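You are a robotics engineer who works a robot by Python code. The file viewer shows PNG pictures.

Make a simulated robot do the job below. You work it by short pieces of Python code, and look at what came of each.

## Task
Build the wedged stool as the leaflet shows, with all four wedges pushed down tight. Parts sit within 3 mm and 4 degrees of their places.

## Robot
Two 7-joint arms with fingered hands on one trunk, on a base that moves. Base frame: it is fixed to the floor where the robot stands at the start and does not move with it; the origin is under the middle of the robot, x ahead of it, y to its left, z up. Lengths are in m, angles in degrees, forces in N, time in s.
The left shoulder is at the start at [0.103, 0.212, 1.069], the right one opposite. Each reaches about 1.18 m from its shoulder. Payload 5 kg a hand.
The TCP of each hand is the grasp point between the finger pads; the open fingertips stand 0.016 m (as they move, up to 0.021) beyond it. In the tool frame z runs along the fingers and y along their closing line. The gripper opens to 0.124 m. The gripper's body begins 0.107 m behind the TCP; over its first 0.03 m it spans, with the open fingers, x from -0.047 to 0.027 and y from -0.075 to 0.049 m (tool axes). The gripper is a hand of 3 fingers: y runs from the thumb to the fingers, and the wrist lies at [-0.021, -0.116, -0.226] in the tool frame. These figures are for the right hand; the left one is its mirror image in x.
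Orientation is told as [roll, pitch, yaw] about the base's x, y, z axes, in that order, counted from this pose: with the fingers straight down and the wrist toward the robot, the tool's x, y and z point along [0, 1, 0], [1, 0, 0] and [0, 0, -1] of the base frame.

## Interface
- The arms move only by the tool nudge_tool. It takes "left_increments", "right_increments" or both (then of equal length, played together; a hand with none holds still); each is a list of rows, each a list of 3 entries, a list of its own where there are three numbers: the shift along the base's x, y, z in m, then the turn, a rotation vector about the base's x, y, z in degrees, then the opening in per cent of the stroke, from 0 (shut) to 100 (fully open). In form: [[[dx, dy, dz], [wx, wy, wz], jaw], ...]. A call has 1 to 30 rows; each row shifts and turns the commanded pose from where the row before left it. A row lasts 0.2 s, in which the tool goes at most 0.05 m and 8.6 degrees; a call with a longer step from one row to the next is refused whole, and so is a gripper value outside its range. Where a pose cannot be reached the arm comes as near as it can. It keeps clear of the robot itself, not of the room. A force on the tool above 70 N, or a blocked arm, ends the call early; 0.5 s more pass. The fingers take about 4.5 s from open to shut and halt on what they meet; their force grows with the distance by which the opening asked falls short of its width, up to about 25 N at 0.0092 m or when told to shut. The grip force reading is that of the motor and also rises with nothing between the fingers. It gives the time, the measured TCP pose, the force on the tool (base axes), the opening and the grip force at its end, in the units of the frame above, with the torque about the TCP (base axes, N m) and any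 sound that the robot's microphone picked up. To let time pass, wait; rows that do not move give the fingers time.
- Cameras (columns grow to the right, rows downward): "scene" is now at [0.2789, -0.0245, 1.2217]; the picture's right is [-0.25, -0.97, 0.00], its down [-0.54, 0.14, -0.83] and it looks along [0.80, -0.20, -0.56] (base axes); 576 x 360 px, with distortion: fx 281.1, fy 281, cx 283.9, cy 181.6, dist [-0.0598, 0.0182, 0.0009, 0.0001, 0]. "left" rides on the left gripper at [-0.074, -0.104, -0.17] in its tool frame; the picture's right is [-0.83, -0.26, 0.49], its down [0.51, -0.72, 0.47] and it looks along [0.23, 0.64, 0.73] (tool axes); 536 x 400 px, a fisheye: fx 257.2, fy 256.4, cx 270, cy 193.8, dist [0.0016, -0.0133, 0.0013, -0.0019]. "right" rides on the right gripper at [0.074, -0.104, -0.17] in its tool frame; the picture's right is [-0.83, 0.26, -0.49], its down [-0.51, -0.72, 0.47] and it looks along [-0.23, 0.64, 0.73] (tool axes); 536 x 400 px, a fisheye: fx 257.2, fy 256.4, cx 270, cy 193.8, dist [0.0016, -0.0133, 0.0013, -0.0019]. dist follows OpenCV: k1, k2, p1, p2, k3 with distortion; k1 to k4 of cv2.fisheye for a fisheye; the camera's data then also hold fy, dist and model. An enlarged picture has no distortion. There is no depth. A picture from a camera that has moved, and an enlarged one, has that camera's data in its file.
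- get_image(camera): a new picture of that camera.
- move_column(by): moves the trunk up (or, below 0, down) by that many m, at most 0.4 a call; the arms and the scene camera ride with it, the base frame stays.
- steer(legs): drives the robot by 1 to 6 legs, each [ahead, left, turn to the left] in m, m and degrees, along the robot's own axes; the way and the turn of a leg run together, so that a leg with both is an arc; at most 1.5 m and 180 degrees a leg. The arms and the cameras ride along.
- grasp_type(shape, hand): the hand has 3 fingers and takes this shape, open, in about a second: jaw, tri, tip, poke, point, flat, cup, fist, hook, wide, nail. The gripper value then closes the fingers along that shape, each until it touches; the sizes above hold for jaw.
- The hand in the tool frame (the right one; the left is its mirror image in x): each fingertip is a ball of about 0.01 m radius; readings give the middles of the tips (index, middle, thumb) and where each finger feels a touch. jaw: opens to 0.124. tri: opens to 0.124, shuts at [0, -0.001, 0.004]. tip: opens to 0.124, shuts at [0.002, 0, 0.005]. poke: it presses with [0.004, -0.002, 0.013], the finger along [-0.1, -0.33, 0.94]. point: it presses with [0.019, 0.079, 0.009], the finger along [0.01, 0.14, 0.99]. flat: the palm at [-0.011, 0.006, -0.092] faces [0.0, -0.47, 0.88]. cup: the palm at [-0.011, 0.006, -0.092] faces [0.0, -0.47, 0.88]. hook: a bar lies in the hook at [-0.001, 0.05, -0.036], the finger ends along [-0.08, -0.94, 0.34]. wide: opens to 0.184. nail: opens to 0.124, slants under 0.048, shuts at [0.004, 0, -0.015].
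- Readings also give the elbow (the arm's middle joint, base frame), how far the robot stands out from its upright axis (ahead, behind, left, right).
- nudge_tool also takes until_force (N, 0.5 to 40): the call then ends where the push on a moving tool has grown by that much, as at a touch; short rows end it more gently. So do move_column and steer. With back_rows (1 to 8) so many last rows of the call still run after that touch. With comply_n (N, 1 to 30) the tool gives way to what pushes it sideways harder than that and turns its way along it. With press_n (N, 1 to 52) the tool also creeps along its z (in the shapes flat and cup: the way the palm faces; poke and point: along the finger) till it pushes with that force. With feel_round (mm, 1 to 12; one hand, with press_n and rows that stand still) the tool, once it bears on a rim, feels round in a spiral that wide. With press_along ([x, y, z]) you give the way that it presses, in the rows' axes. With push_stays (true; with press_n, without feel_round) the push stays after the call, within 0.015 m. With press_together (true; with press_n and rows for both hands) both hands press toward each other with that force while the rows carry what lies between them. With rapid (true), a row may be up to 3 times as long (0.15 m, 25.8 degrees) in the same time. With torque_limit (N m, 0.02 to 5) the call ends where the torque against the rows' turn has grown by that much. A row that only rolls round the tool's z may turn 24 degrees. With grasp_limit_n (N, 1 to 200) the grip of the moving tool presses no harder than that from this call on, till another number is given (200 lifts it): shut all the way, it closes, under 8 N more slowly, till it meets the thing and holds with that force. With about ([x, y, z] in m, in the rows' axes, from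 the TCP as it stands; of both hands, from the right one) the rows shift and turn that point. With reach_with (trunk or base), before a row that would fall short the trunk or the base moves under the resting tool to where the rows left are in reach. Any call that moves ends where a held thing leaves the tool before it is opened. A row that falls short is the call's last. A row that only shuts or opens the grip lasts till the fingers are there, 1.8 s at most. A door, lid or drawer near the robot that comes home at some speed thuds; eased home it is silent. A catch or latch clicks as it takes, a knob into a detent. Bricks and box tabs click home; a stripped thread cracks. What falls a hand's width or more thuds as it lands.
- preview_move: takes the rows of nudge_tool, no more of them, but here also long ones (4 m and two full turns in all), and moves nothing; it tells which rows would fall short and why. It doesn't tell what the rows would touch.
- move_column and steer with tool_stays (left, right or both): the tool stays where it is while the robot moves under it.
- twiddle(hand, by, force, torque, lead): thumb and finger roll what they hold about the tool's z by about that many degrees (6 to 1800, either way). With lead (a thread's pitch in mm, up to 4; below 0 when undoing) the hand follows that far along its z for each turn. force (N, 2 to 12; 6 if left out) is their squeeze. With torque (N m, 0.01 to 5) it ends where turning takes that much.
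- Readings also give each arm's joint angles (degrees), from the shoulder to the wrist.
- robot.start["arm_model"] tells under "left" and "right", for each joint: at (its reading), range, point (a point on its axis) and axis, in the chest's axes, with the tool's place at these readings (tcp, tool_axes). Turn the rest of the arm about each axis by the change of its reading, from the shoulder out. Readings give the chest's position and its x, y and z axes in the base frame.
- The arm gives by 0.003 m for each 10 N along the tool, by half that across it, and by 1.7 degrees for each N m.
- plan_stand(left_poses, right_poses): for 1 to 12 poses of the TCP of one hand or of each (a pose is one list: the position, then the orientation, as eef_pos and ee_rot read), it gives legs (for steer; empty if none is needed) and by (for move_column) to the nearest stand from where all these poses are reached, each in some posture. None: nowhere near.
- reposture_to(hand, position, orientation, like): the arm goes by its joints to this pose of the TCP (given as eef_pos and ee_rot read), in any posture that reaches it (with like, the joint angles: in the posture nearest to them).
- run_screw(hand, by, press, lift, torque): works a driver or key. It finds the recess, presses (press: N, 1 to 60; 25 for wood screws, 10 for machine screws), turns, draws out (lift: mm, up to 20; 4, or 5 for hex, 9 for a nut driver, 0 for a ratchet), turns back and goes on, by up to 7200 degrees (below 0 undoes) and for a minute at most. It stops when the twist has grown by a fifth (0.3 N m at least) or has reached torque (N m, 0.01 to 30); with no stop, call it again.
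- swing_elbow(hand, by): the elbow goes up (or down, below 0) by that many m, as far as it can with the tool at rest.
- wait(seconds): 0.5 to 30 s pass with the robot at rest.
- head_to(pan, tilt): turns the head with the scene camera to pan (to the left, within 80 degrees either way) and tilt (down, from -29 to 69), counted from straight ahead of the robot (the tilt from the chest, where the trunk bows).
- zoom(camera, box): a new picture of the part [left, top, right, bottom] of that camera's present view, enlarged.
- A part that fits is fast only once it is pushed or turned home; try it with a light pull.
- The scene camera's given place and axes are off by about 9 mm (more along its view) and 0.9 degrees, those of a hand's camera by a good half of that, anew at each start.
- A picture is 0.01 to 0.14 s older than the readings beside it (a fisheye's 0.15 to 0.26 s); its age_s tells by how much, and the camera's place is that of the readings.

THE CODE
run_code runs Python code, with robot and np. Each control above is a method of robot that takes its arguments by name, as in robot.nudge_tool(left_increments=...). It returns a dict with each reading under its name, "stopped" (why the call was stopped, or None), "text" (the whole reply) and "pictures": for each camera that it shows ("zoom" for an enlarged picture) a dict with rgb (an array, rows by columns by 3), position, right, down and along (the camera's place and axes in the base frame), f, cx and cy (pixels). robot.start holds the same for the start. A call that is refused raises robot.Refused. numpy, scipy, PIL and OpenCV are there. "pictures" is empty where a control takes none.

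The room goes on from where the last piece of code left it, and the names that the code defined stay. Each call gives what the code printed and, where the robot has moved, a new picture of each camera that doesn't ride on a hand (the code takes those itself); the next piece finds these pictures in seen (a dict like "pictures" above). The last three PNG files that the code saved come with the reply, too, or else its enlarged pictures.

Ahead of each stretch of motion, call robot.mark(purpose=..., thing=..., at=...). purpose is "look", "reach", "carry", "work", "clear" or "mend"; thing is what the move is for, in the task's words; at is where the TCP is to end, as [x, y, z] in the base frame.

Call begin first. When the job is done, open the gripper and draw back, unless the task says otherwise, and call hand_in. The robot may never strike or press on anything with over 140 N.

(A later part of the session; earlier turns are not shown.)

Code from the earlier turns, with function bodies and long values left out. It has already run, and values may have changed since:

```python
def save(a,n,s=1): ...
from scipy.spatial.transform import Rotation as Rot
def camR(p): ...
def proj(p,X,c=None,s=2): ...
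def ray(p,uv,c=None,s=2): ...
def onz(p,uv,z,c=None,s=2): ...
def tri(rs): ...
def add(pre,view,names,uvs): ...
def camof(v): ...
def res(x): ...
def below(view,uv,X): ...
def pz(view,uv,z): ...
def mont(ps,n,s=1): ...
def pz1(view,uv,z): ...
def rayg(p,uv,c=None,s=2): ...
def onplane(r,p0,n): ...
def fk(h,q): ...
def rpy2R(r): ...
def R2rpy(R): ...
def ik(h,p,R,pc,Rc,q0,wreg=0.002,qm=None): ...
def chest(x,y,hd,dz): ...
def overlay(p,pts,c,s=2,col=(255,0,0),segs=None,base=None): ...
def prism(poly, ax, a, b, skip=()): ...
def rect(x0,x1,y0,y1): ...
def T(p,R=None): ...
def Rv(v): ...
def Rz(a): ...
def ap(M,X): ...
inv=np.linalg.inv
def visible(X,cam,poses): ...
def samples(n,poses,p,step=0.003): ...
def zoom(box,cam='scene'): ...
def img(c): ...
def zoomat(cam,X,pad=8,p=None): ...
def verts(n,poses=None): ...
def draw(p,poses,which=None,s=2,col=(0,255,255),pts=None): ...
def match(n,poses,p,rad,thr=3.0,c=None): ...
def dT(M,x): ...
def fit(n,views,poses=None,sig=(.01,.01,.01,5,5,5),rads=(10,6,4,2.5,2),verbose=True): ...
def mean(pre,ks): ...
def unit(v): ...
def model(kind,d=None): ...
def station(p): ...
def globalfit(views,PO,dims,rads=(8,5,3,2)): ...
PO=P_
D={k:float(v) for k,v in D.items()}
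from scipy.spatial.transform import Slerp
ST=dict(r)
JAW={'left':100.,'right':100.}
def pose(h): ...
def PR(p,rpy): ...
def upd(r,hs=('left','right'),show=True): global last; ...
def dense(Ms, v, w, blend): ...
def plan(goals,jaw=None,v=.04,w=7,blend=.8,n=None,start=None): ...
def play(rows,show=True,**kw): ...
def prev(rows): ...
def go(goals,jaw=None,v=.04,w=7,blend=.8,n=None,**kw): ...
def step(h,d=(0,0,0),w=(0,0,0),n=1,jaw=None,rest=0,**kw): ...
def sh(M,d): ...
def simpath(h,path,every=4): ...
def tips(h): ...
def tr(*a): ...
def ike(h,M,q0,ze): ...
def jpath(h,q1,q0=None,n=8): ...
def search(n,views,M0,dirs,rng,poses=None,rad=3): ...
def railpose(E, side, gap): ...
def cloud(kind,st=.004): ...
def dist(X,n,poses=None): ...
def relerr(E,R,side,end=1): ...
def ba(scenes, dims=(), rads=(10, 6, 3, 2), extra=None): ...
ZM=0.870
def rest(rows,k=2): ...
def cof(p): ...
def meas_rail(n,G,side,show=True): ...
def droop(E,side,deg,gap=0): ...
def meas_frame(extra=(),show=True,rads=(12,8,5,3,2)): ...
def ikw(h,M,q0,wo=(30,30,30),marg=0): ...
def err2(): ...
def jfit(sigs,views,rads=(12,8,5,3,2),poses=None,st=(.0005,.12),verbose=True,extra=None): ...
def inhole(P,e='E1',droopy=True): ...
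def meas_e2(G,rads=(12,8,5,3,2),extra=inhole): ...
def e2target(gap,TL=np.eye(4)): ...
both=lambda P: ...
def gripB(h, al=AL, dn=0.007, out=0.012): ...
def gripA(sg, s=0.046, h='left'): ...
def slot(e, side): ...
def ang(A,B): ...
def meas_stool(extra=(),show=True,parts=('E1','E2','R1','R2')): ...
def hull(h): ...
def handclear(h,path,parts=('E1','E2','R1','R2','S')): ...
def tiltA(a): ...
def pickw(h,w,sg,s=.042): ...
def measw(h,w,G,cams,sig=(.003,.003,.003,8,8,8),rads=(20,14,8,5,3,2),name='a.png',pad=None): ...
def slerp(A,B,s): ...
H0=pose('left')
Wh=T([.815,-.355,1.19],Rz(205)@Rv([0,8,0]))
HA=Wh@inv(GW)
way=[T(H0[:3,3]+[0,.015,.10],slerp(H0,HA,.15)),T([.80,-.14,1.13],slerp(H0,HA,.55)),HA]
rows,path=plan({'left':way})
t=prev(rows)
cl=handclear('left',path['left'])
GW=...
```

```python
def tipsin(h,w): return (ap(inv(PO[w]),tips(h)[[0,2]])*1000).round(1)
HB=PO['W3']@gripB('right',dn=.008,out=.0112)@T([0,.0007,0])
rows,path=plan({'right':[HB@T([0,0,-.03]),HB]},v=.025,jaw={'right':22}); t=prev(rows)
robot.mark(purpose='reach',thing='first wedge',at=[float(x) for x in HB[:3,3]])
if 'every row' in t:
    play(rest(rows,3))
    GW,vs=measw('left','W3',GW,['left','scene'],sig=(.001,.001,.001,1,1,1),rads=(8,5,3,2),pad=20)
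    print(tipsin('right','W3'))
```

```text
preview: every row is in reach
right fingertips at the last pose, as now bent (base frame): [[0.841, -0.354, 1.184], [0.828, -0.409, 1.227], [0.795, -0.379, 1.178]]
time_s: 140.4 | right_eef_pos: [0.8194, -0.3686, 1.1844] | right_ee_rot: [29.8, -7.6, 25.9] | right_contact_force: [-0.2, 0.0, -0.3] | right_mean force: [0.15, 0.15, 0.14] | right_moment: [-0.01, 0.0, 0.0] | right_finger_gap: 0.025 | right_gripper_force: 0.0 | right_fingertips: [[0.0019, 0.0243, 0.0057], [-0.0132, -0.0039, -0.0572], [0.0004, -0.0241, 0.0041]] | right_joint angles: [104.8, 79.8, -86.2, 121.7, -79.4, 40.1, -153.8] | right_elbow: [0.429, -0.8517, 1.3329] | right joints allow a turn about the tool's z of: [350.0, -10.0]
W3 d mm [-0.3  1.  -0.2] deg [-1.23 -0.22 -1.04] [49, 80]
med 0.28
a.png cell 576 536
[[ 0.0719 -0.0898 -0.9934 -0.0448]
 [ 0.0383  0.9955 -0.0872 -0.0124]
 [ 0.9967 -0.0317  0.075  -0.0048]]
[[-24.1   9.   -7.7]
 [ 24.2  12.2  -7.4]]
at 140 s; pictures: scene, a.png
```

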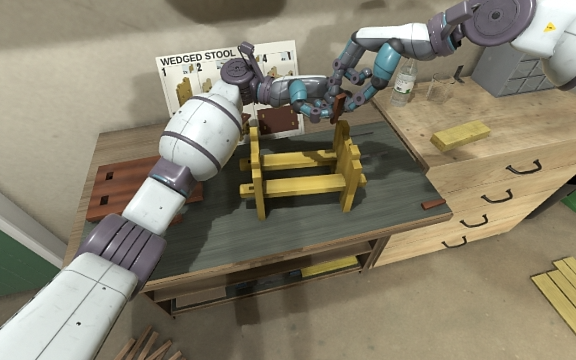

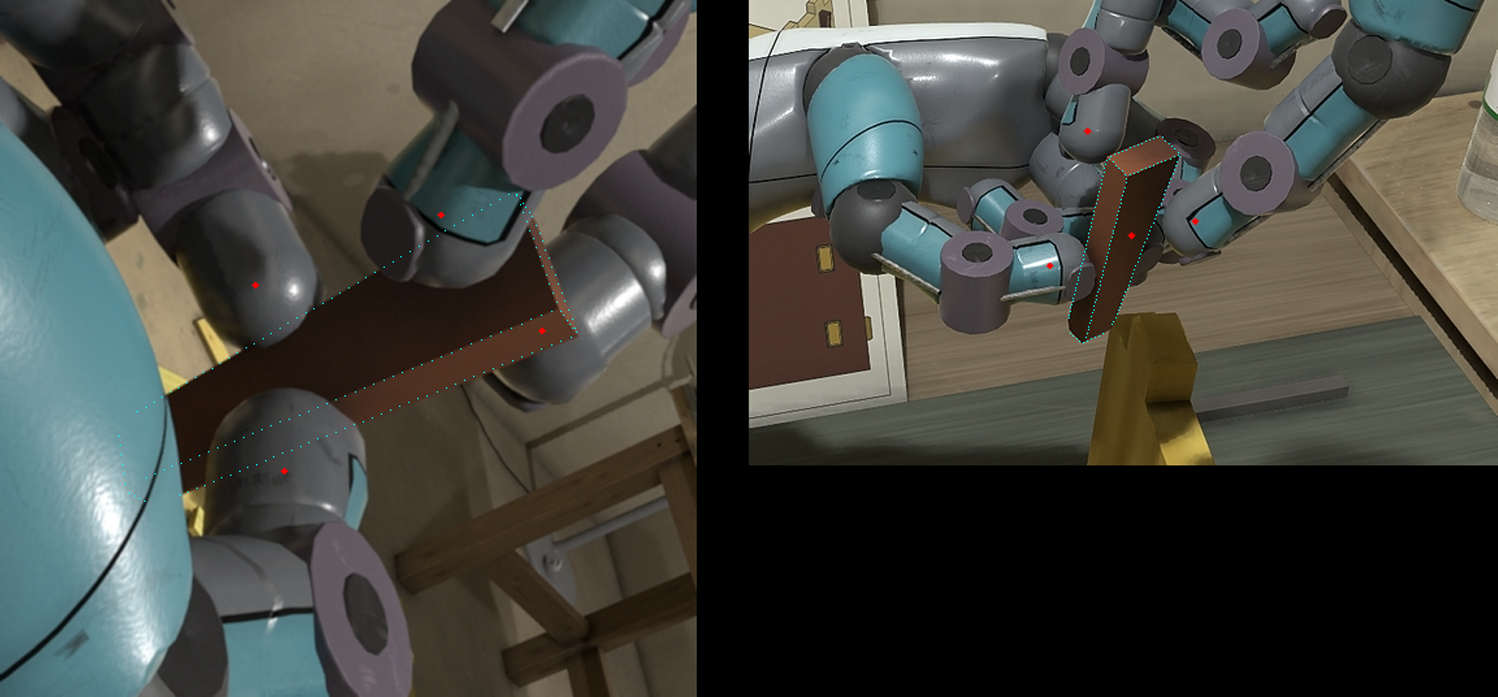

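```python
step('right',jaw=0,rest=1,grasp_limit_n=15,show=('left','right'))
GB=inv(pose('right'))@PO['W3']
if ST['right_gripper_force']>8 and ST['right_finger_gap']>.002:
    robot.mark(purpose='clear',thing='first wedge',at=[float(x) for x in ap(pose('left'),[.005,0,-.04])])
    H0=pose('left'); step('left',jaw=21,show=False)
    play(rest(plan({'left':H0@T([.0,0,-.04])})[0],2),show=('left','right'))
    GB,vs=measw('right','W3',GB,['left','scene','right']); print(tipsin('right','W3'))
```

```text
time_s: 142.1 | left_eef_pos: [0.815, -0.3649, 1.1424] | left_ee_rot: [-87.0, 4.0, -67.0] | left_contact_force: [1.8, 0.6, 0.6] | left_mean force: [0.13, -0.01, -0.07] | left_moment: [-0.01, -0.01, 0.01] | left_finger_gap: 0.0086 | left_gripper_force: 5.1 | left_fingertips: [[-0.0059, 0.0126, -0.0156], [0.0129, -0.0029, -0.0689], [-0.0028, -0.0174, -0.0176]] | left_touch: [[-0.0009, 0.003, -0.0073], -, [-0.0009, -0.0098, -0.01]] | left_joint angles: [67.8, 1.9, -43.7, 66.1, 119.7, -88.2, 16.1] | left_elbow: [0.6014, 0.0532, 1.0572] | right_eef_pos: [0.8192, -0.3687, 1.1843] | right_ee_rot: [30.0, -7.6, 26.0] | right_contact_force: [-0.8, -0.1, 0.1] | right_mean force: [-0.24, -0.18, 0.14] | right_moment: [-0.02, 0.05, -0.01] | right_finger_gap: 0.0039 | right_gripper_force: 14.8 | right_fingertips: [[0.0044, 0.0119, 0.0064], [-0.0135, -0.005, -0.0654], [-0.0006, -0.0114, 0.0031]] | right_touch: [[0.0024, 0.005, 0.0052], -, [-0.0006, -0.0049, 0.0037]] | right_joint angles: [104.8, 79.8, -86.2, 121.7, -79.3, 40.2, -153.7] | right_elbow: [0.429, -0.8517, 1.3329] | right joints allow a turn about the tool's z of: [350.0, -10.0]
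time_s: 144.9 | left_eef_pos: [0.852, -0.3494, 1.1444] | left_ee_rot: [-87.0, 4.0, -67.0] | left_contact_force: [0.9, 0.4, 0.4] | left_mean force: [-0.05, -0.15, 0.06] | left_moment: [-0.01, 0.02, 0.01] | left_finger_gap: 0.0275 | left_gripper_force: 0.2 | left_fingertips: [[-0.0047, 0.0221, -0.0151], [0.0133, -0.0048, -0.0572], [-0.003, -0.0237, -0.016]] | left_joint angles: [71.5, 0.2, -42.4, 57.1, 120.2, -92.3, 12.6] | left_elbow: [0.6199, 0.0376, 1.0824] | right_eef_pos: [0.8194, -0.3685, 1.1844] | right_ee_rot: [29.9, -7.7, 25.9] | right_contact_force: [0.6, 0.1, 0.3] | right_mean force: [0.03, 0.3, -0.11] | right_moment: [-0.01, -0.02, 0.0] | right_finger_gap: 0.0029 | right_gripper_force: 15.3 | right_fingertips: [[0.0048, 0.0119, 0.0061], [-0.0132, -0.0013, -0.0716], [0.0003, -0.0125, 0.0032]] | right_touch: [[0.0037, 0.0055, 0.0054], -, [0.0026, -0.0036, 0.004]] | right_joint angles: [104.8, 79.8, -86.2, 121.7, -79.4, 40.1, -153.8] | right_elbow: [0.429, -0.8517, 1.3329] | left joints allow a turn about the tool's z of: [60.0, -90.0]
W3 d mm [-3.2 -0.6  1.2] deg [-0.52 -1.96 11.23] [49, 78, 15]
med 0.22
a.png cell 576 536
[[-0.1613 -0.8409  0.5167  0.0157]
 [-0.9845  0.1734 -0.0252 -0.0023]
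 [-0.0684 -0.5127 -0.8558  0.003 ]]
[[-12.4  10.1  -8.6]
 [ 12.5  11.1  -7.9]]
at 145 s; pictures: scene, a.png
```

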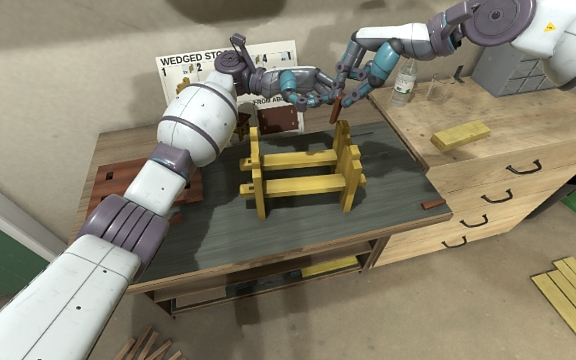

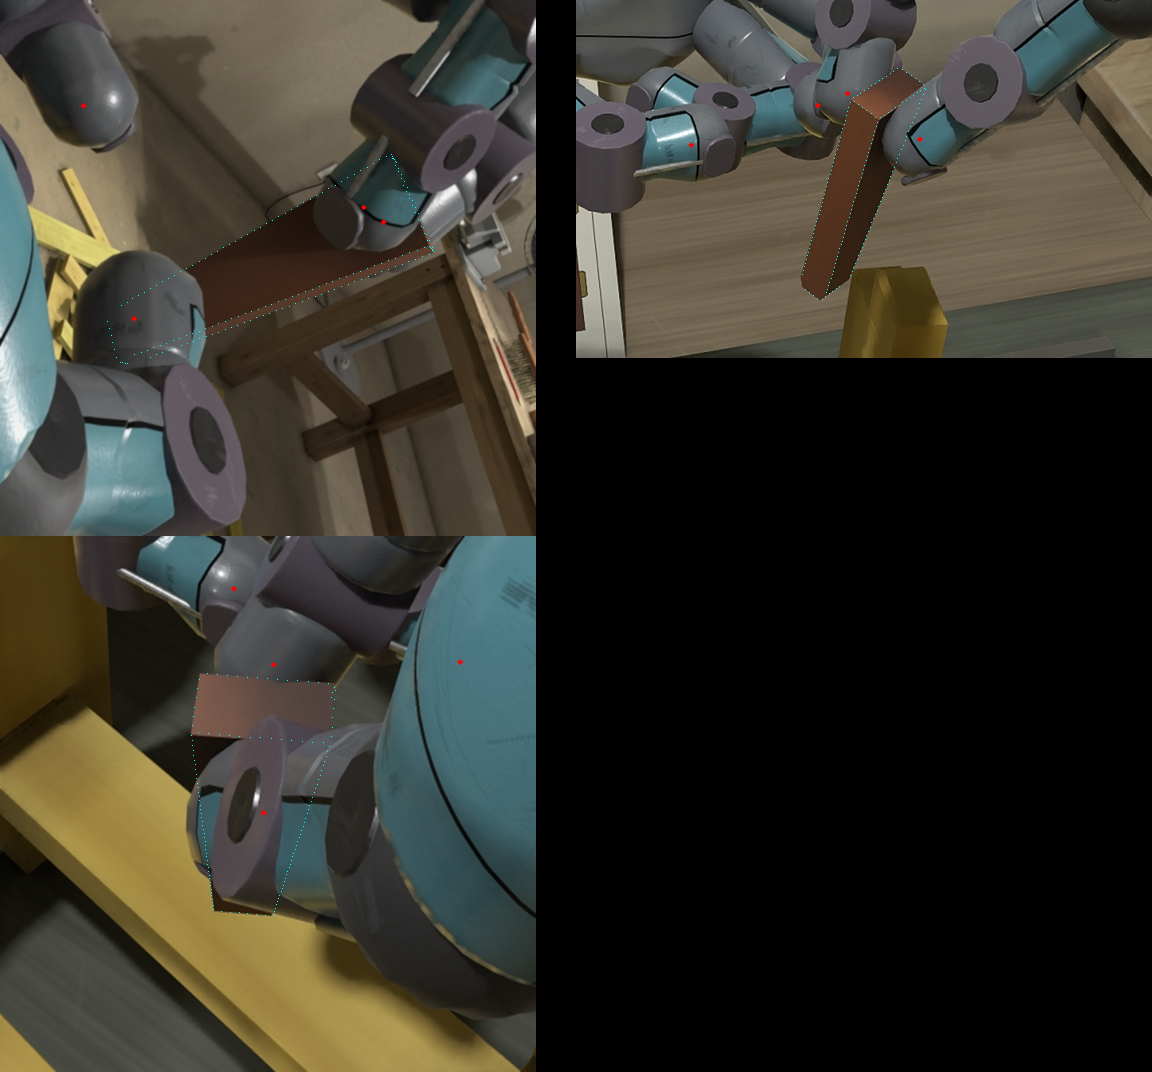

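```python
def wpose(e,side,depth,gap): return slot(e,side)@T([0,gap,D['wl']-depth])
Hpre=wpose('E2',1,-.010,.005)@inv(GB)
wr=[wpose('E2',1,-.135,.022)@inv(GB),wpose('E2',1,-.04,.014)@inv(GB),Hpre]; wr[0]=sh(wr[0],[-.02,0,0])
PA=PO['W2']@gripA(-1,.042); H0=pose('left')
print([(n,round(min(dist(ap(PA,b[None,:3]),n)-b[3] for b in hull('left')),3)) for n in ('S','W1')],dist(ap(PA,[[0,.055,-.03]]),'S'))
wl=[T([.84,-.2,1.15],slerp(H0,PA,.3)),T([.78,.02,1.03],slerp(H0,PA,.85)),sh(PA,[0,0,.05])]
rows,path=plan({'right':wr,'left':wl}); t=prev(rows); cl=handclear('left',path['left']); print(cl,handclear('right',path['right']),np.round([dist(ap(M@GB,cloud('W')),'E2') for M in path['right']],3))
```

```text
[('S', np.float64(-0.012)), ('W1', np.float64(0.064))] 0.0
preview: every row is in reach
left fingertips at the last pose, as now bent (base frame): [[0.803, 0.068, 0.927], [0.77, 0.072, 0.969], [0.76, 0.05, 0.928]]
right fingertips at the last pose, as now bent (base frame): [[0.903, -0.436, 1.03], [0.88, -0.487, 1.087], [0.878, -0.437, 1.03]]
[0.066 0.07  0.076 0.075 0.076 0.073 0.069 0.06  0.052 0.054 0.066 0.083 0.102 0.123 0.142 0.136 0.12  0.087 0.054 0.032 0.021] [0.12  0.119 0.116 0.113 0.11  0.108 0.107 0.105 0.102 0.099 0.098 0.096 0.094 0.083 0.066 0.048 0.033 0.02  0.014 0.01  0.008] [0.075 0.073 0.069 0.065 0.061 0.059 0.057 0.054 0.051 0.047 0.044 0.042 0.04  0.031 0.02  0.018 0.016 0.014 0.01  0.007 0.005]
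at 145 s; pictures: scene
```

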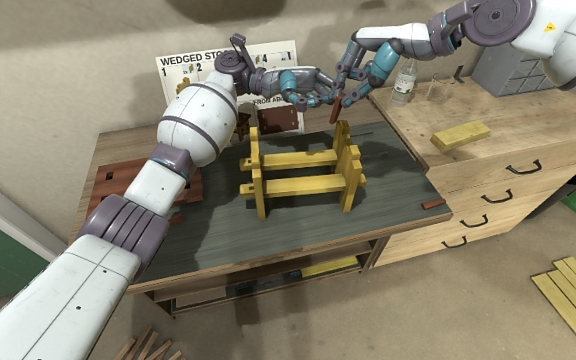

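```python
zk=zoomat('right',ap(pose('left'),[[0,.08,-.1],[0,-.06,0],[0,.08,0],[0,-.06,-.1]]),10); zk2=zoomat('scene',ap(pose('left'),[[0,.08,-.1],[0,-.06,0],[0,.08,0],[0,-.06,-.1]]),4); zk3=zoomat('left',ap(pose('left'),[[0,.07,-.08],[0,.0,0],[0,.07,0]]),20)
grid=[ap(pose('left'),[-.016,y,z]) for y in (.02,.04,.06) for z in (-.02,-.04,-.06)]
save(draw(zk3,{},pts=grid),'a.png');save(draw(zk2,{},pts=grid),'b.png')
```

```text
at 145 s; pictures: a.png, b.png
```

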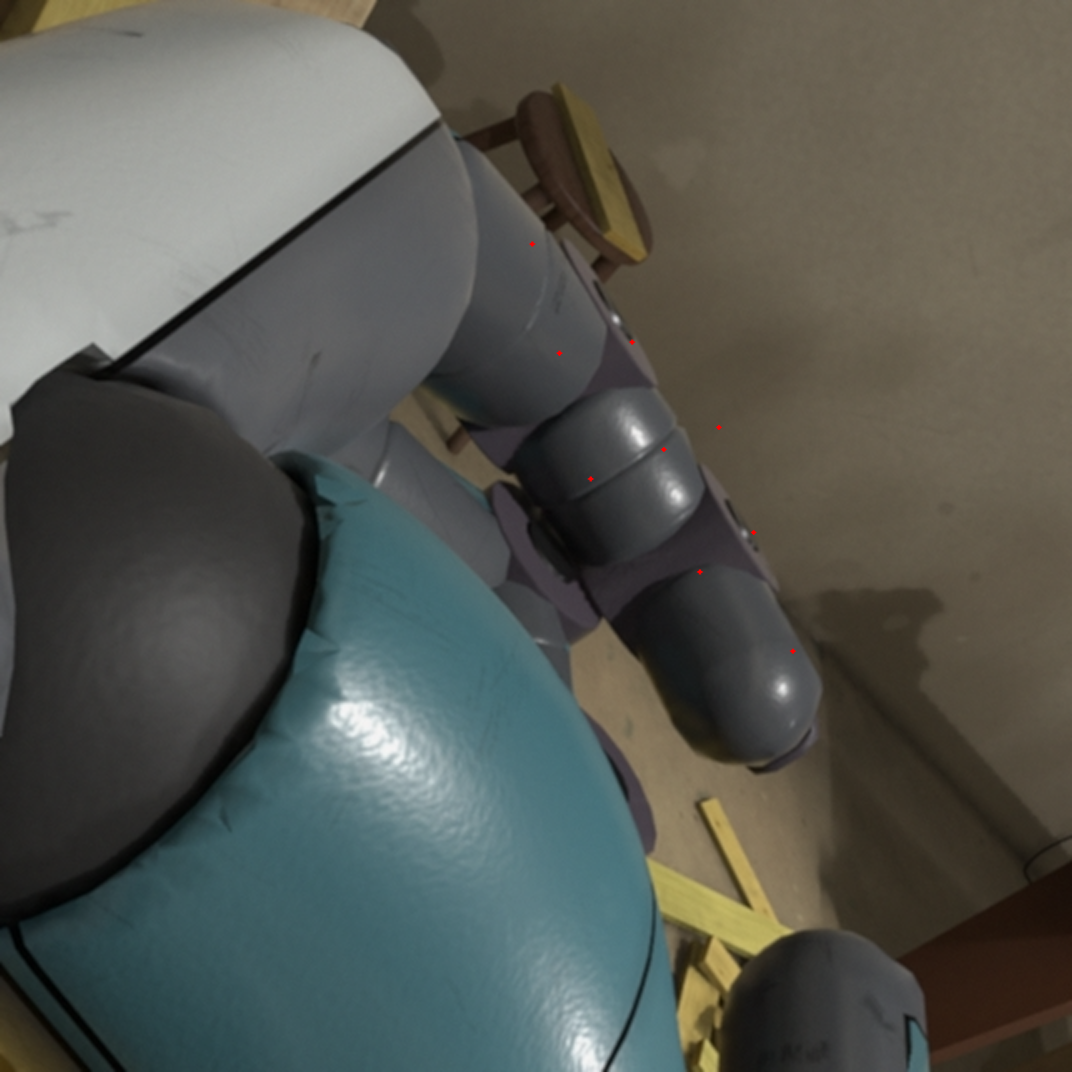

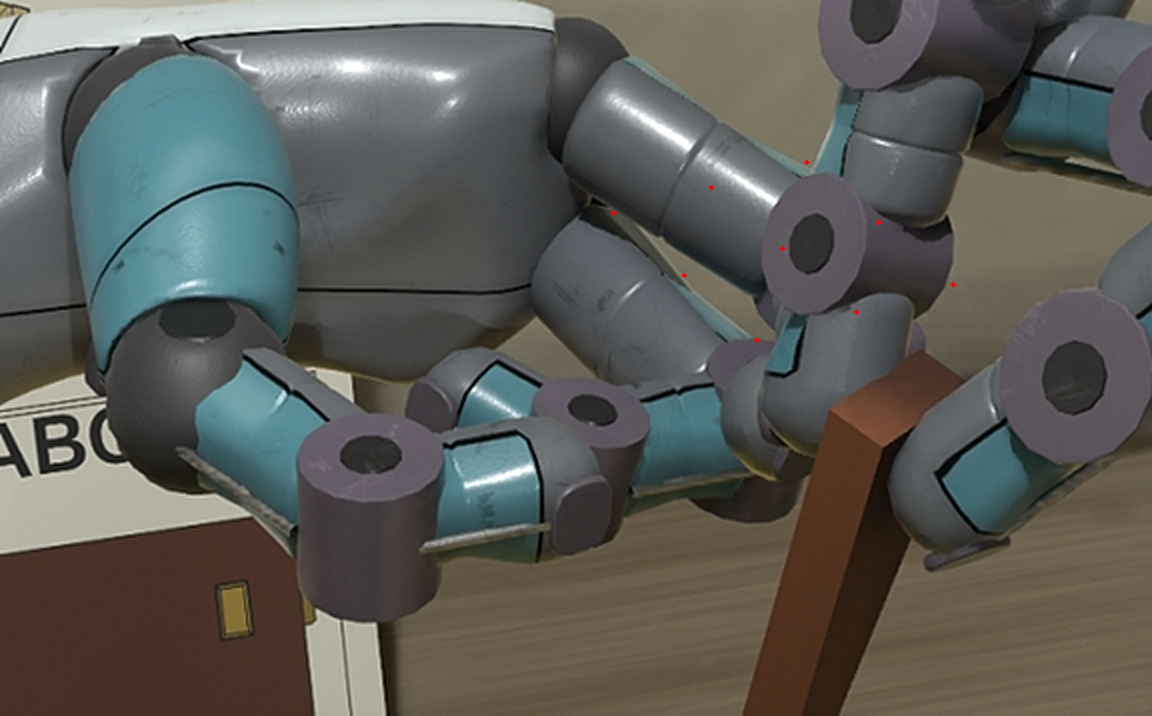

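```python
PA=PO['W2']@gripA(-1,.046)@T([0,-.001,0],Rz(5))
wl=[T([.84,-.2,1.15],slerp(H0,PA,.3)),T([.78,.02,1.03],slerp(H0,PA,.85)),sh(PA,[0,0,.04])]
rows,path=plan({'right':wr,'left':wl},jaw={'left':17})
robot.mark(purpose='carry',thing='first wedge',at=[float(x) for x in (wpose('E2',1,.047,0)@inv(GB))[:3,3]])
play(rest(rows,3))
def meas_ins(h,w,G,e,side,cams=None,sig=(.001,.001,.001,1.5,1.5,2),rads=(10,6,4,2.5,2)):
    if G is not None: PO[w]=pose(h)@G
    rn='R1' if side>0 else 'R2'; S=slot(e,side); X=np.r_[verts(w),ap(S,[[.016,.04,-.02],[-.016,.04,-.02],[.016,0,0],[-.016,0,0]])]
    vs=[zoomat(c,X,6 if c=='scene' else 10) for c in (cams or [h,'scene'])]+[zoomat(h,verts(e),5),zoomat('scene',verts(e),5)]
    M0={n:PO[n].copy() for n in (e,rn)}; A0=inv(PO[e])@PO[rn]
    def ex(P):
        A=inv(P[e])@P[rn]; q=[0,.11*(1 if e=='E1' else -1),0]
        return np.r_[(ap(A,q)-ap(A0,q))/[.0003,.001,.0003],Rot.from_matrix(A[:3,:3]@A0[:3,:3].T).as_rotvec()/.003]
    PO.update(jfit({w:sig,e:(.002,.002,.0002,.5,.05,.7),rn:(.002,.002,.0005,.3,.3,.7)},vs,rads=rads,extra=ex))
    A=inv(slot(e,side))@PO[w]; A[0,3]-=ap(inv(slot(e,side))@PO[rn],[0,.125*(1 if e=='E1' else -1),0])[0]
    tp=ap(A,[0,0,-D['wl']])*1000; print('tip x, gap, height',tp.round(1),'head',(A[:3,3]*1000).round(1),'rot',Rot.from_matrix(A[:3,:3]).as_rotvec(degrees=True).round(1))
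    mont([draw(z,PO,[w,e,rn],s=1) for z in vs],'a.png')
    return inv(pose(h))@PO[w],tp
GB,tp=meas_ins('right','W3',GB,'E2',1)
```

```text
time_s: 149.6 | left_eef_pos: [0.7768, 0.0658, 0.9048] | left_ee_rot: [-0.3, 0.1, 19.8] | left_contact_force: [0.5, 0.6, -0.1] | left_mean force: [0.08, -0.51, 0.02] | left_moment: [0.01, -0.02, 0.03] | left_finger_gap: 0.0215 | left_gripper_force: 0.1 | left_fingertips: [[-0.0051, 0.022, -0.0145], [0.0124, -0.0032, -0.0571], [-0.0032, -0.0206, -0.0169]] | left_joint angles: [59.6, 53.3, -63.8, 124.6, 24.9, -85.2, 78.0] | left_elbow: [0.3974, 0.4059, 1.1166] | right_eef_pos: [0.8877, -0.4389, 1.0331] | right_ee_rot: [31.2, 1.6, -11.2] | right_contact_force: [1.0, -0.3, -0.2] | right_mean force: [-0.01, 0.1, -0.1] | right_moment: [-0.04, -0.02, 0.0] | right_finger_gap: 0.0023 | right_gripper_force: 14.7 | right_fingertips: [[0.0048, 0.0119, 0.0061], [-0.0132, -0.0013, -0.0716], [0.0018, -0.0134, 0.004]] | right_touch: [[0.0042, 0.0054, 0.006], -, [0.002, -0.005, 0.0042]] | right_joint angles: [96.1, 78.5, -94.0, 119.2, -125.9, 38.9, -94.8] | right_elbow: [0.4392, -0.8443, 1.3123] | left joints allow a turn about the tool's z of: [250.0, -90.0] | right joints allow a turn about the tool's z of: [310.0, -20.0]
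W3 d mm [ 0.1 -0.8  0.1] deg [1.11 0.55 0.05] [19, 9, 22, 10]
E2 d mm [-0.7 -0.1  0. ] deg [ 0.04  0.01 -0.09] [58, 134, 253, 326]
R1 d mm [-0.8 -0.2 -0.1] deg [ 0.04  0.04 -0.05] [40, 73, 199, 205]
med 0.2
tip x, gap, height [ 1.   2.9 10.8] head [ 0.2  4.3 80.9] rot [-1.2 -0.7  0.1]
a.png cell 576 536
at 150 s; pictures: scene, a.png
```

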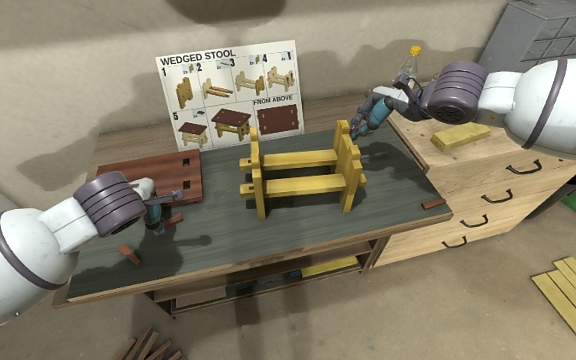

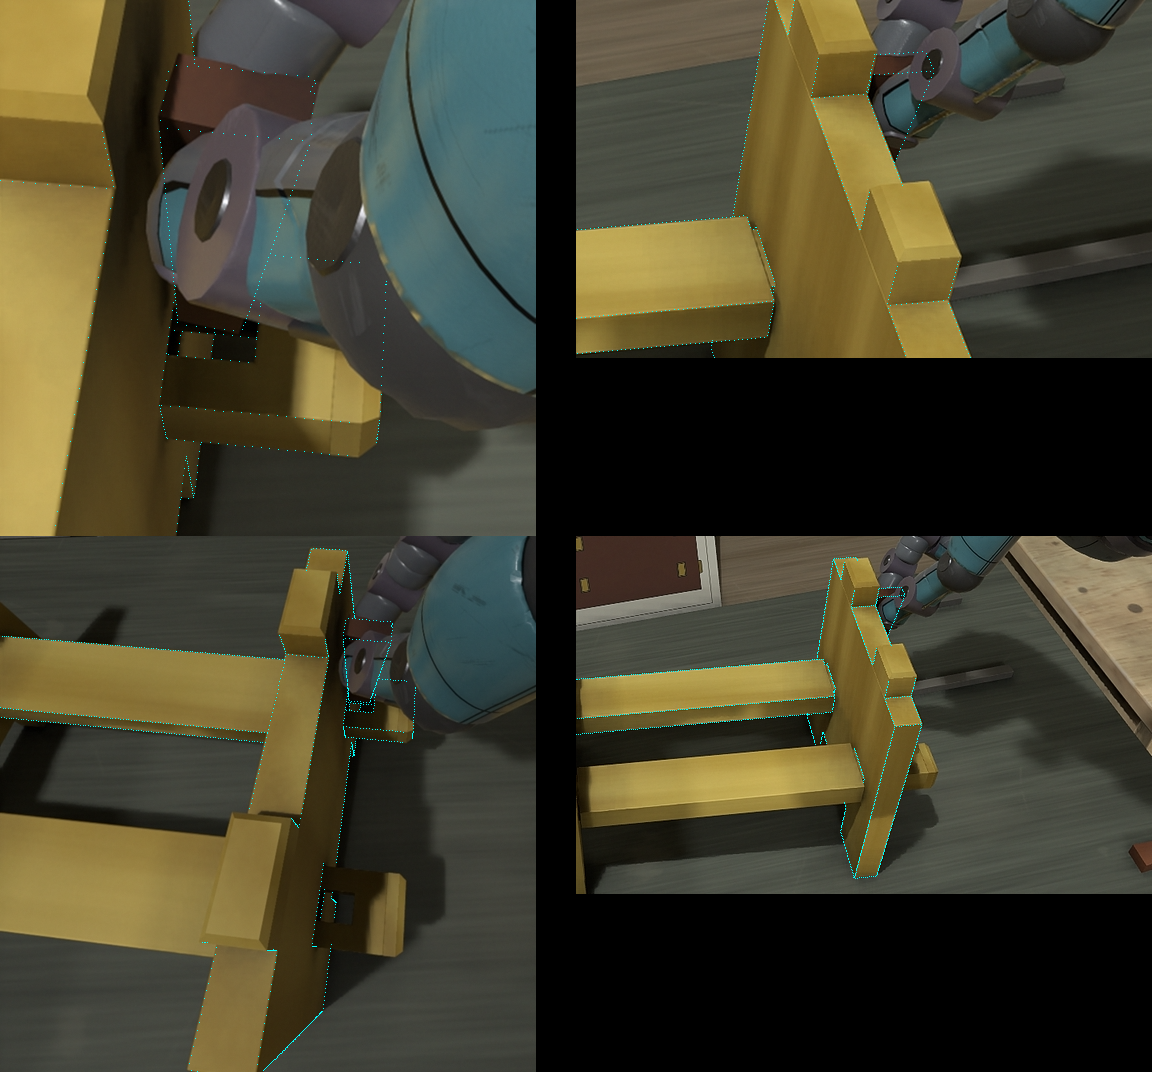

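```python
def bright(p,g=.55):
    q=dict(p); q['rgb']=(255*(p['rgb']/255.)**g).astype(np.uint8); return q
Rs=slot('E2',1)[:3,:3]
robot.mark(purpose='work',thing='first wedge',at=[float(x) for x in (wpose('E2',1,.047,0)@inv(GB))[:3,3]])
def rowsof(h,ds,jaw=None): return {h:[[list(map(float,d)),[0,0,0],float(JAW[h] if jaw is None else jaw)] for d in ds]}
play(rowsof('right',[Rs@[-tp[0]/1000,0,-.004]]+[Rs@[0,0,-.004]]*4),until_force=3)
GB,tp=meas_ins('right','W3',GB,'E2',1)
save(draw(bright(zoomat('right',verts('W3'),14)),PO,['W3']),'b.png')
```

```text
time_s: 151.0 | right_eef_pos: [0.8913, -0.4388, 1.0215] | right_ee_rot: [31.2, 1.7, -11.1] | right_contact_force: [-0.2, 0.4, 0.2] | right_moment: [-0.06, 0.04, 0.02] | right_finger_gap: 0.0024 | right_gripper_force: 15.0 | right_fingertips: [[0.0048, 0.0119, 0.0061], [-0.0132, -0.0013, -0.0716], [0.0018, -0.0134, 0.004]] | right_touch: [[0.005, 0.0052, 0.0061], -, [0.0021, -0.0053, 0.0036]] | right_joint angles: [95.0, 78.0, -94.0, 118.6, -127.0, 38.2, -94.2] | right_elbow: [0.4404, -0.8469, 1.3067] | right joints allow a turn about the tool's z of: [310.0, -20.0] | stopped in row 4 (right hand): the force on the tool changed by as much as was asked; the commanded pose now lies on the row's line, as far along as the tool got
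STOPPED stopped in row 4 (right hand): the force on the tool changed by as much as was asked; the commanded pose now lies on the row's line, as far along as the tool got
W3 d mm [-0.   0.7 -0.1] deg [-0.45  0.38 -0.62] [11, 5, 20, 7]
E2 d mm [ 0.4  0.7 -0.1] deg [-0.   -0.01  0.03] [55, 121, 246, 326]
R1 d mm [ 0.2  0.8 -0. ] deg [0.01 0.03 0.06] [33, 65, 191, 205]
med 0.25
tip x, gap, height [-1.7  3.2 -0.9] head [-3.1  4.1 69.2] rot [-0.8 -1.2 -0.4]
a.png cell 576 536
at 151 s; pictures: scene, a.png, b.png
```

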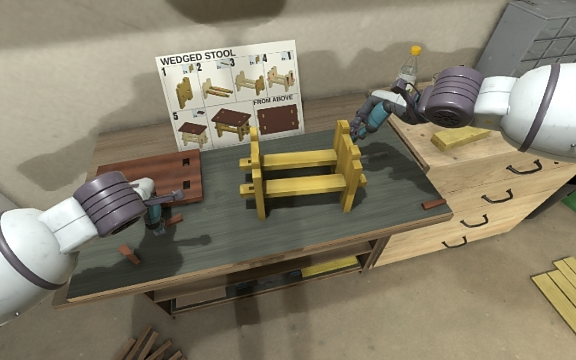

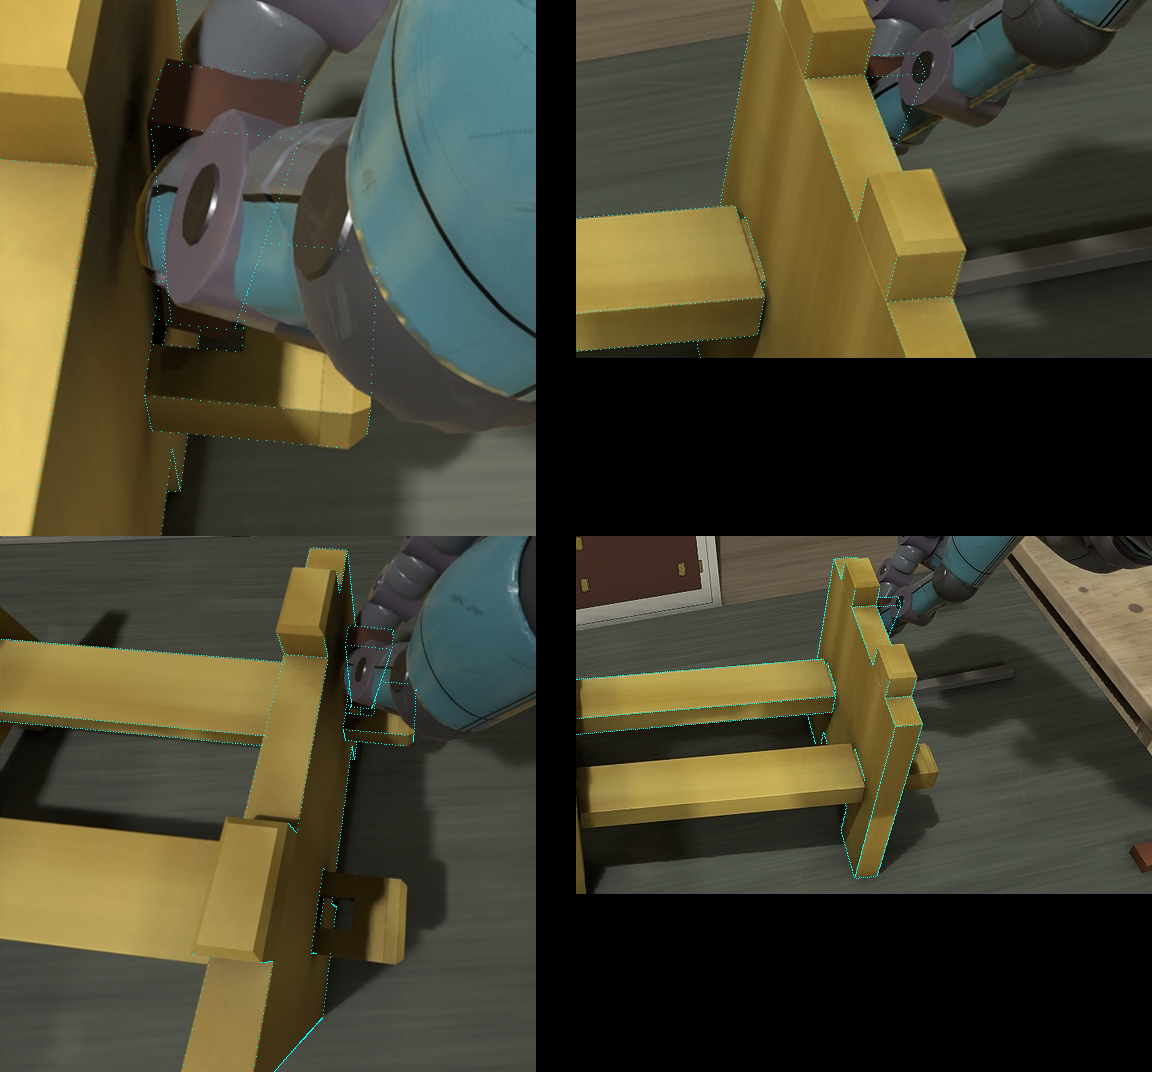

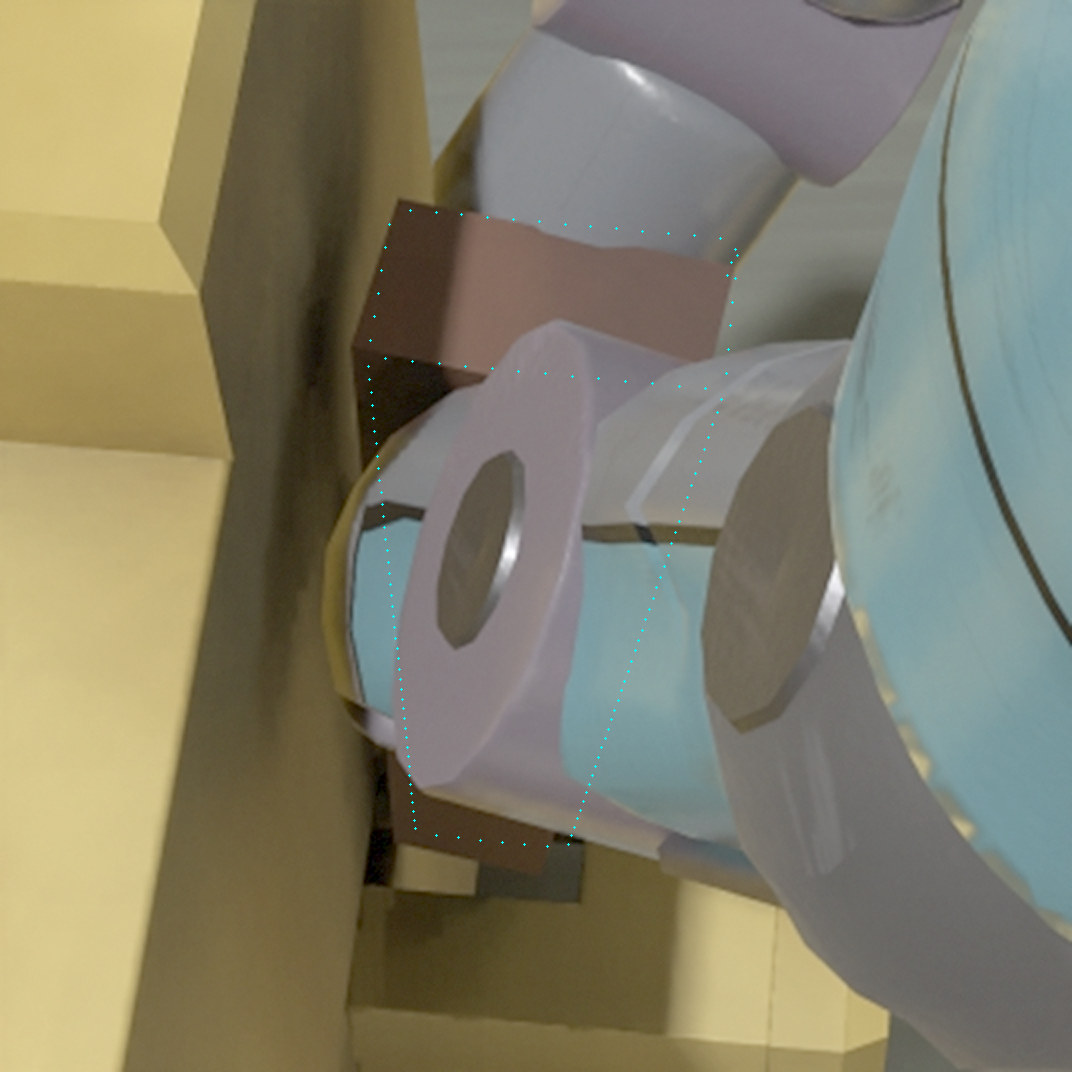

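```python
import inspect
S=slot('E2',1); X=np.r_[verts('W3'),ap(S,[[.016,.04,-.02],[-.016,.04,-.02],[.016,0,0],[-.016,0,0]])]
vs=[zoomat('right',X,10),zoomat('scene',X,6)]
mont([bright(z)['rgb'] if isinstance(bright(z),dict) else bright(z) for z in vs],'a.png',1.5)
```

```text
a.png cell 576 536
at 151 s; pictures: a.png
```

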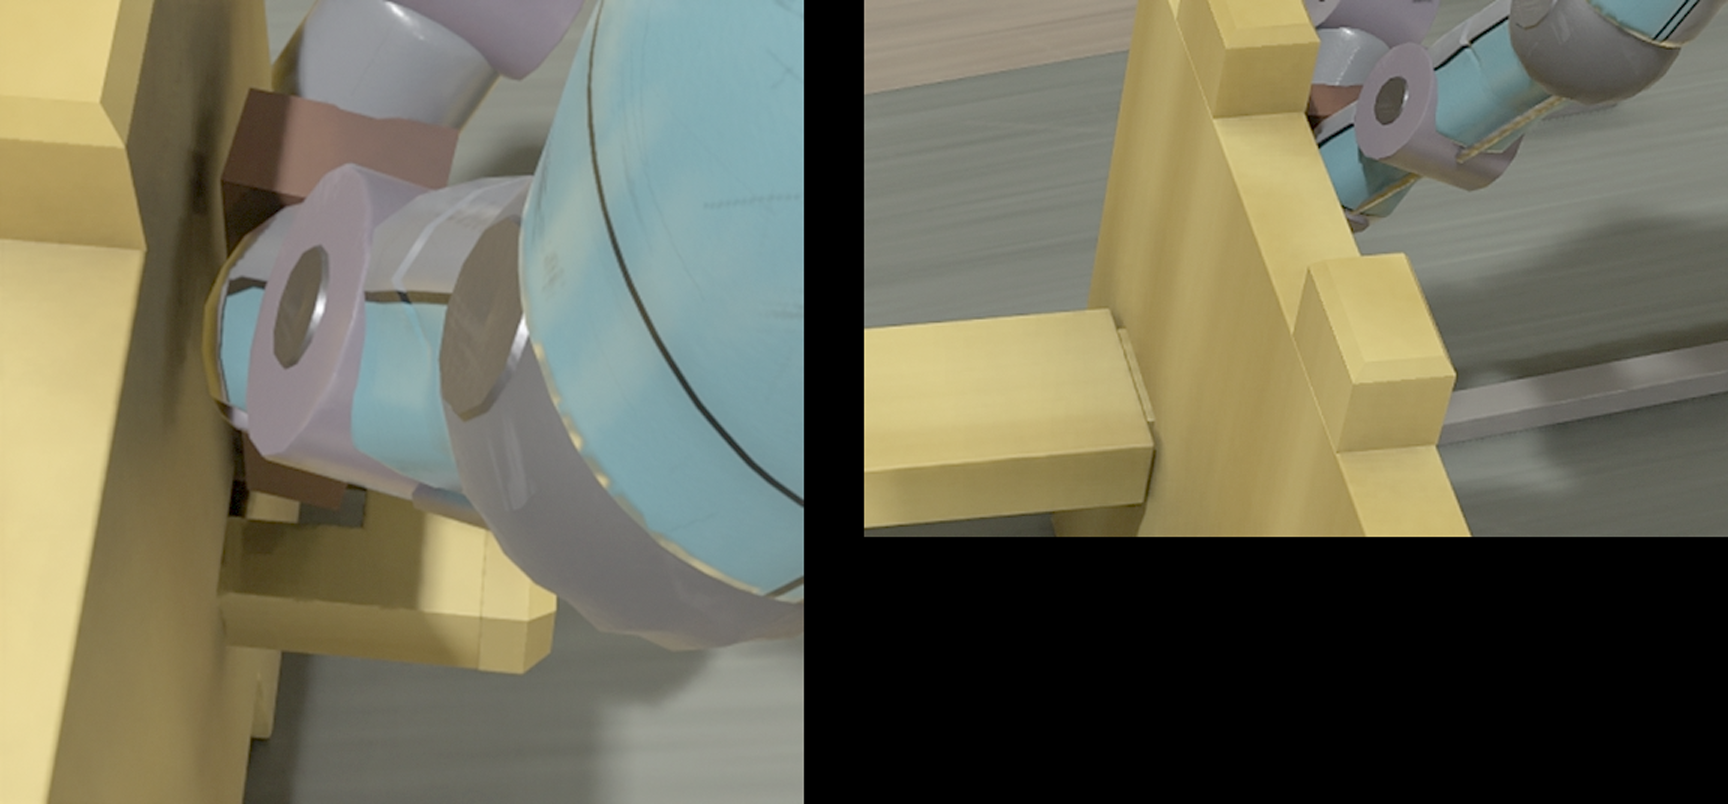

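```python
print(ST['right_contact_force'],ST['right_mean force'],ST['right_moment'],ST.get('right_touch'),ST['right_finger_gap'],ST['right_gripper_force'])
P0={k:v.copy() for k,v in PO.items()}
tipX=ap(S,[[.016,.03,-.01],[-.016,.03,-.01],[.016,0,0.01],[-.016,0,0.01]])
headX=ap(PO['W3'],[[.008,.024,0],[-.008,.024,0],[.008,-.002,-.01],[-.008,-.002,0]])
vs=[bright(zoomat('right',tipX,10)),bright(zoomat('right',headX,10)),bright(zoomat('scene',headX,12)),bright(zoomat('right',verts('E2'),5))]
P=jfit({'W3':(.002,.002,.002,3,3,8)},vs[:3],rads=(20,14,10,6,4,2.5))
PO.update(P)
A=inv(slot('E2',1))@PO['W3']; print(ap(A,[0,0,-.07])*1000,A[:3,3]*1000,Rot.from_matrix(A[:3,:3]).as_rotvec(degrees=True))
mont([draw(z,PO,['W3','E2','R1'],s=1) for z in vs],'a.png',1.5)
```

```text
[-0.2, 0.4, 0.2] [-0.01, 0.1, -0.1] [-0.06, 0.04, 0.02] [[0.005, 0.0052, 0.0061], None, [0.0021, -0.0053, 0.0036]] 0.0024 15.0
W3 d mm [0.3 0.3 0.4] deg [-0.62 -0.32 -7.87] [8, 12]
med 0.22
[-2.055   3.4378 -0.3945] [-2.9877  3.7998 69.5984] [-0.2405 -0.7835 -8.2895]
a.png cell 576 536
at 151 s; pictures: a.png
```

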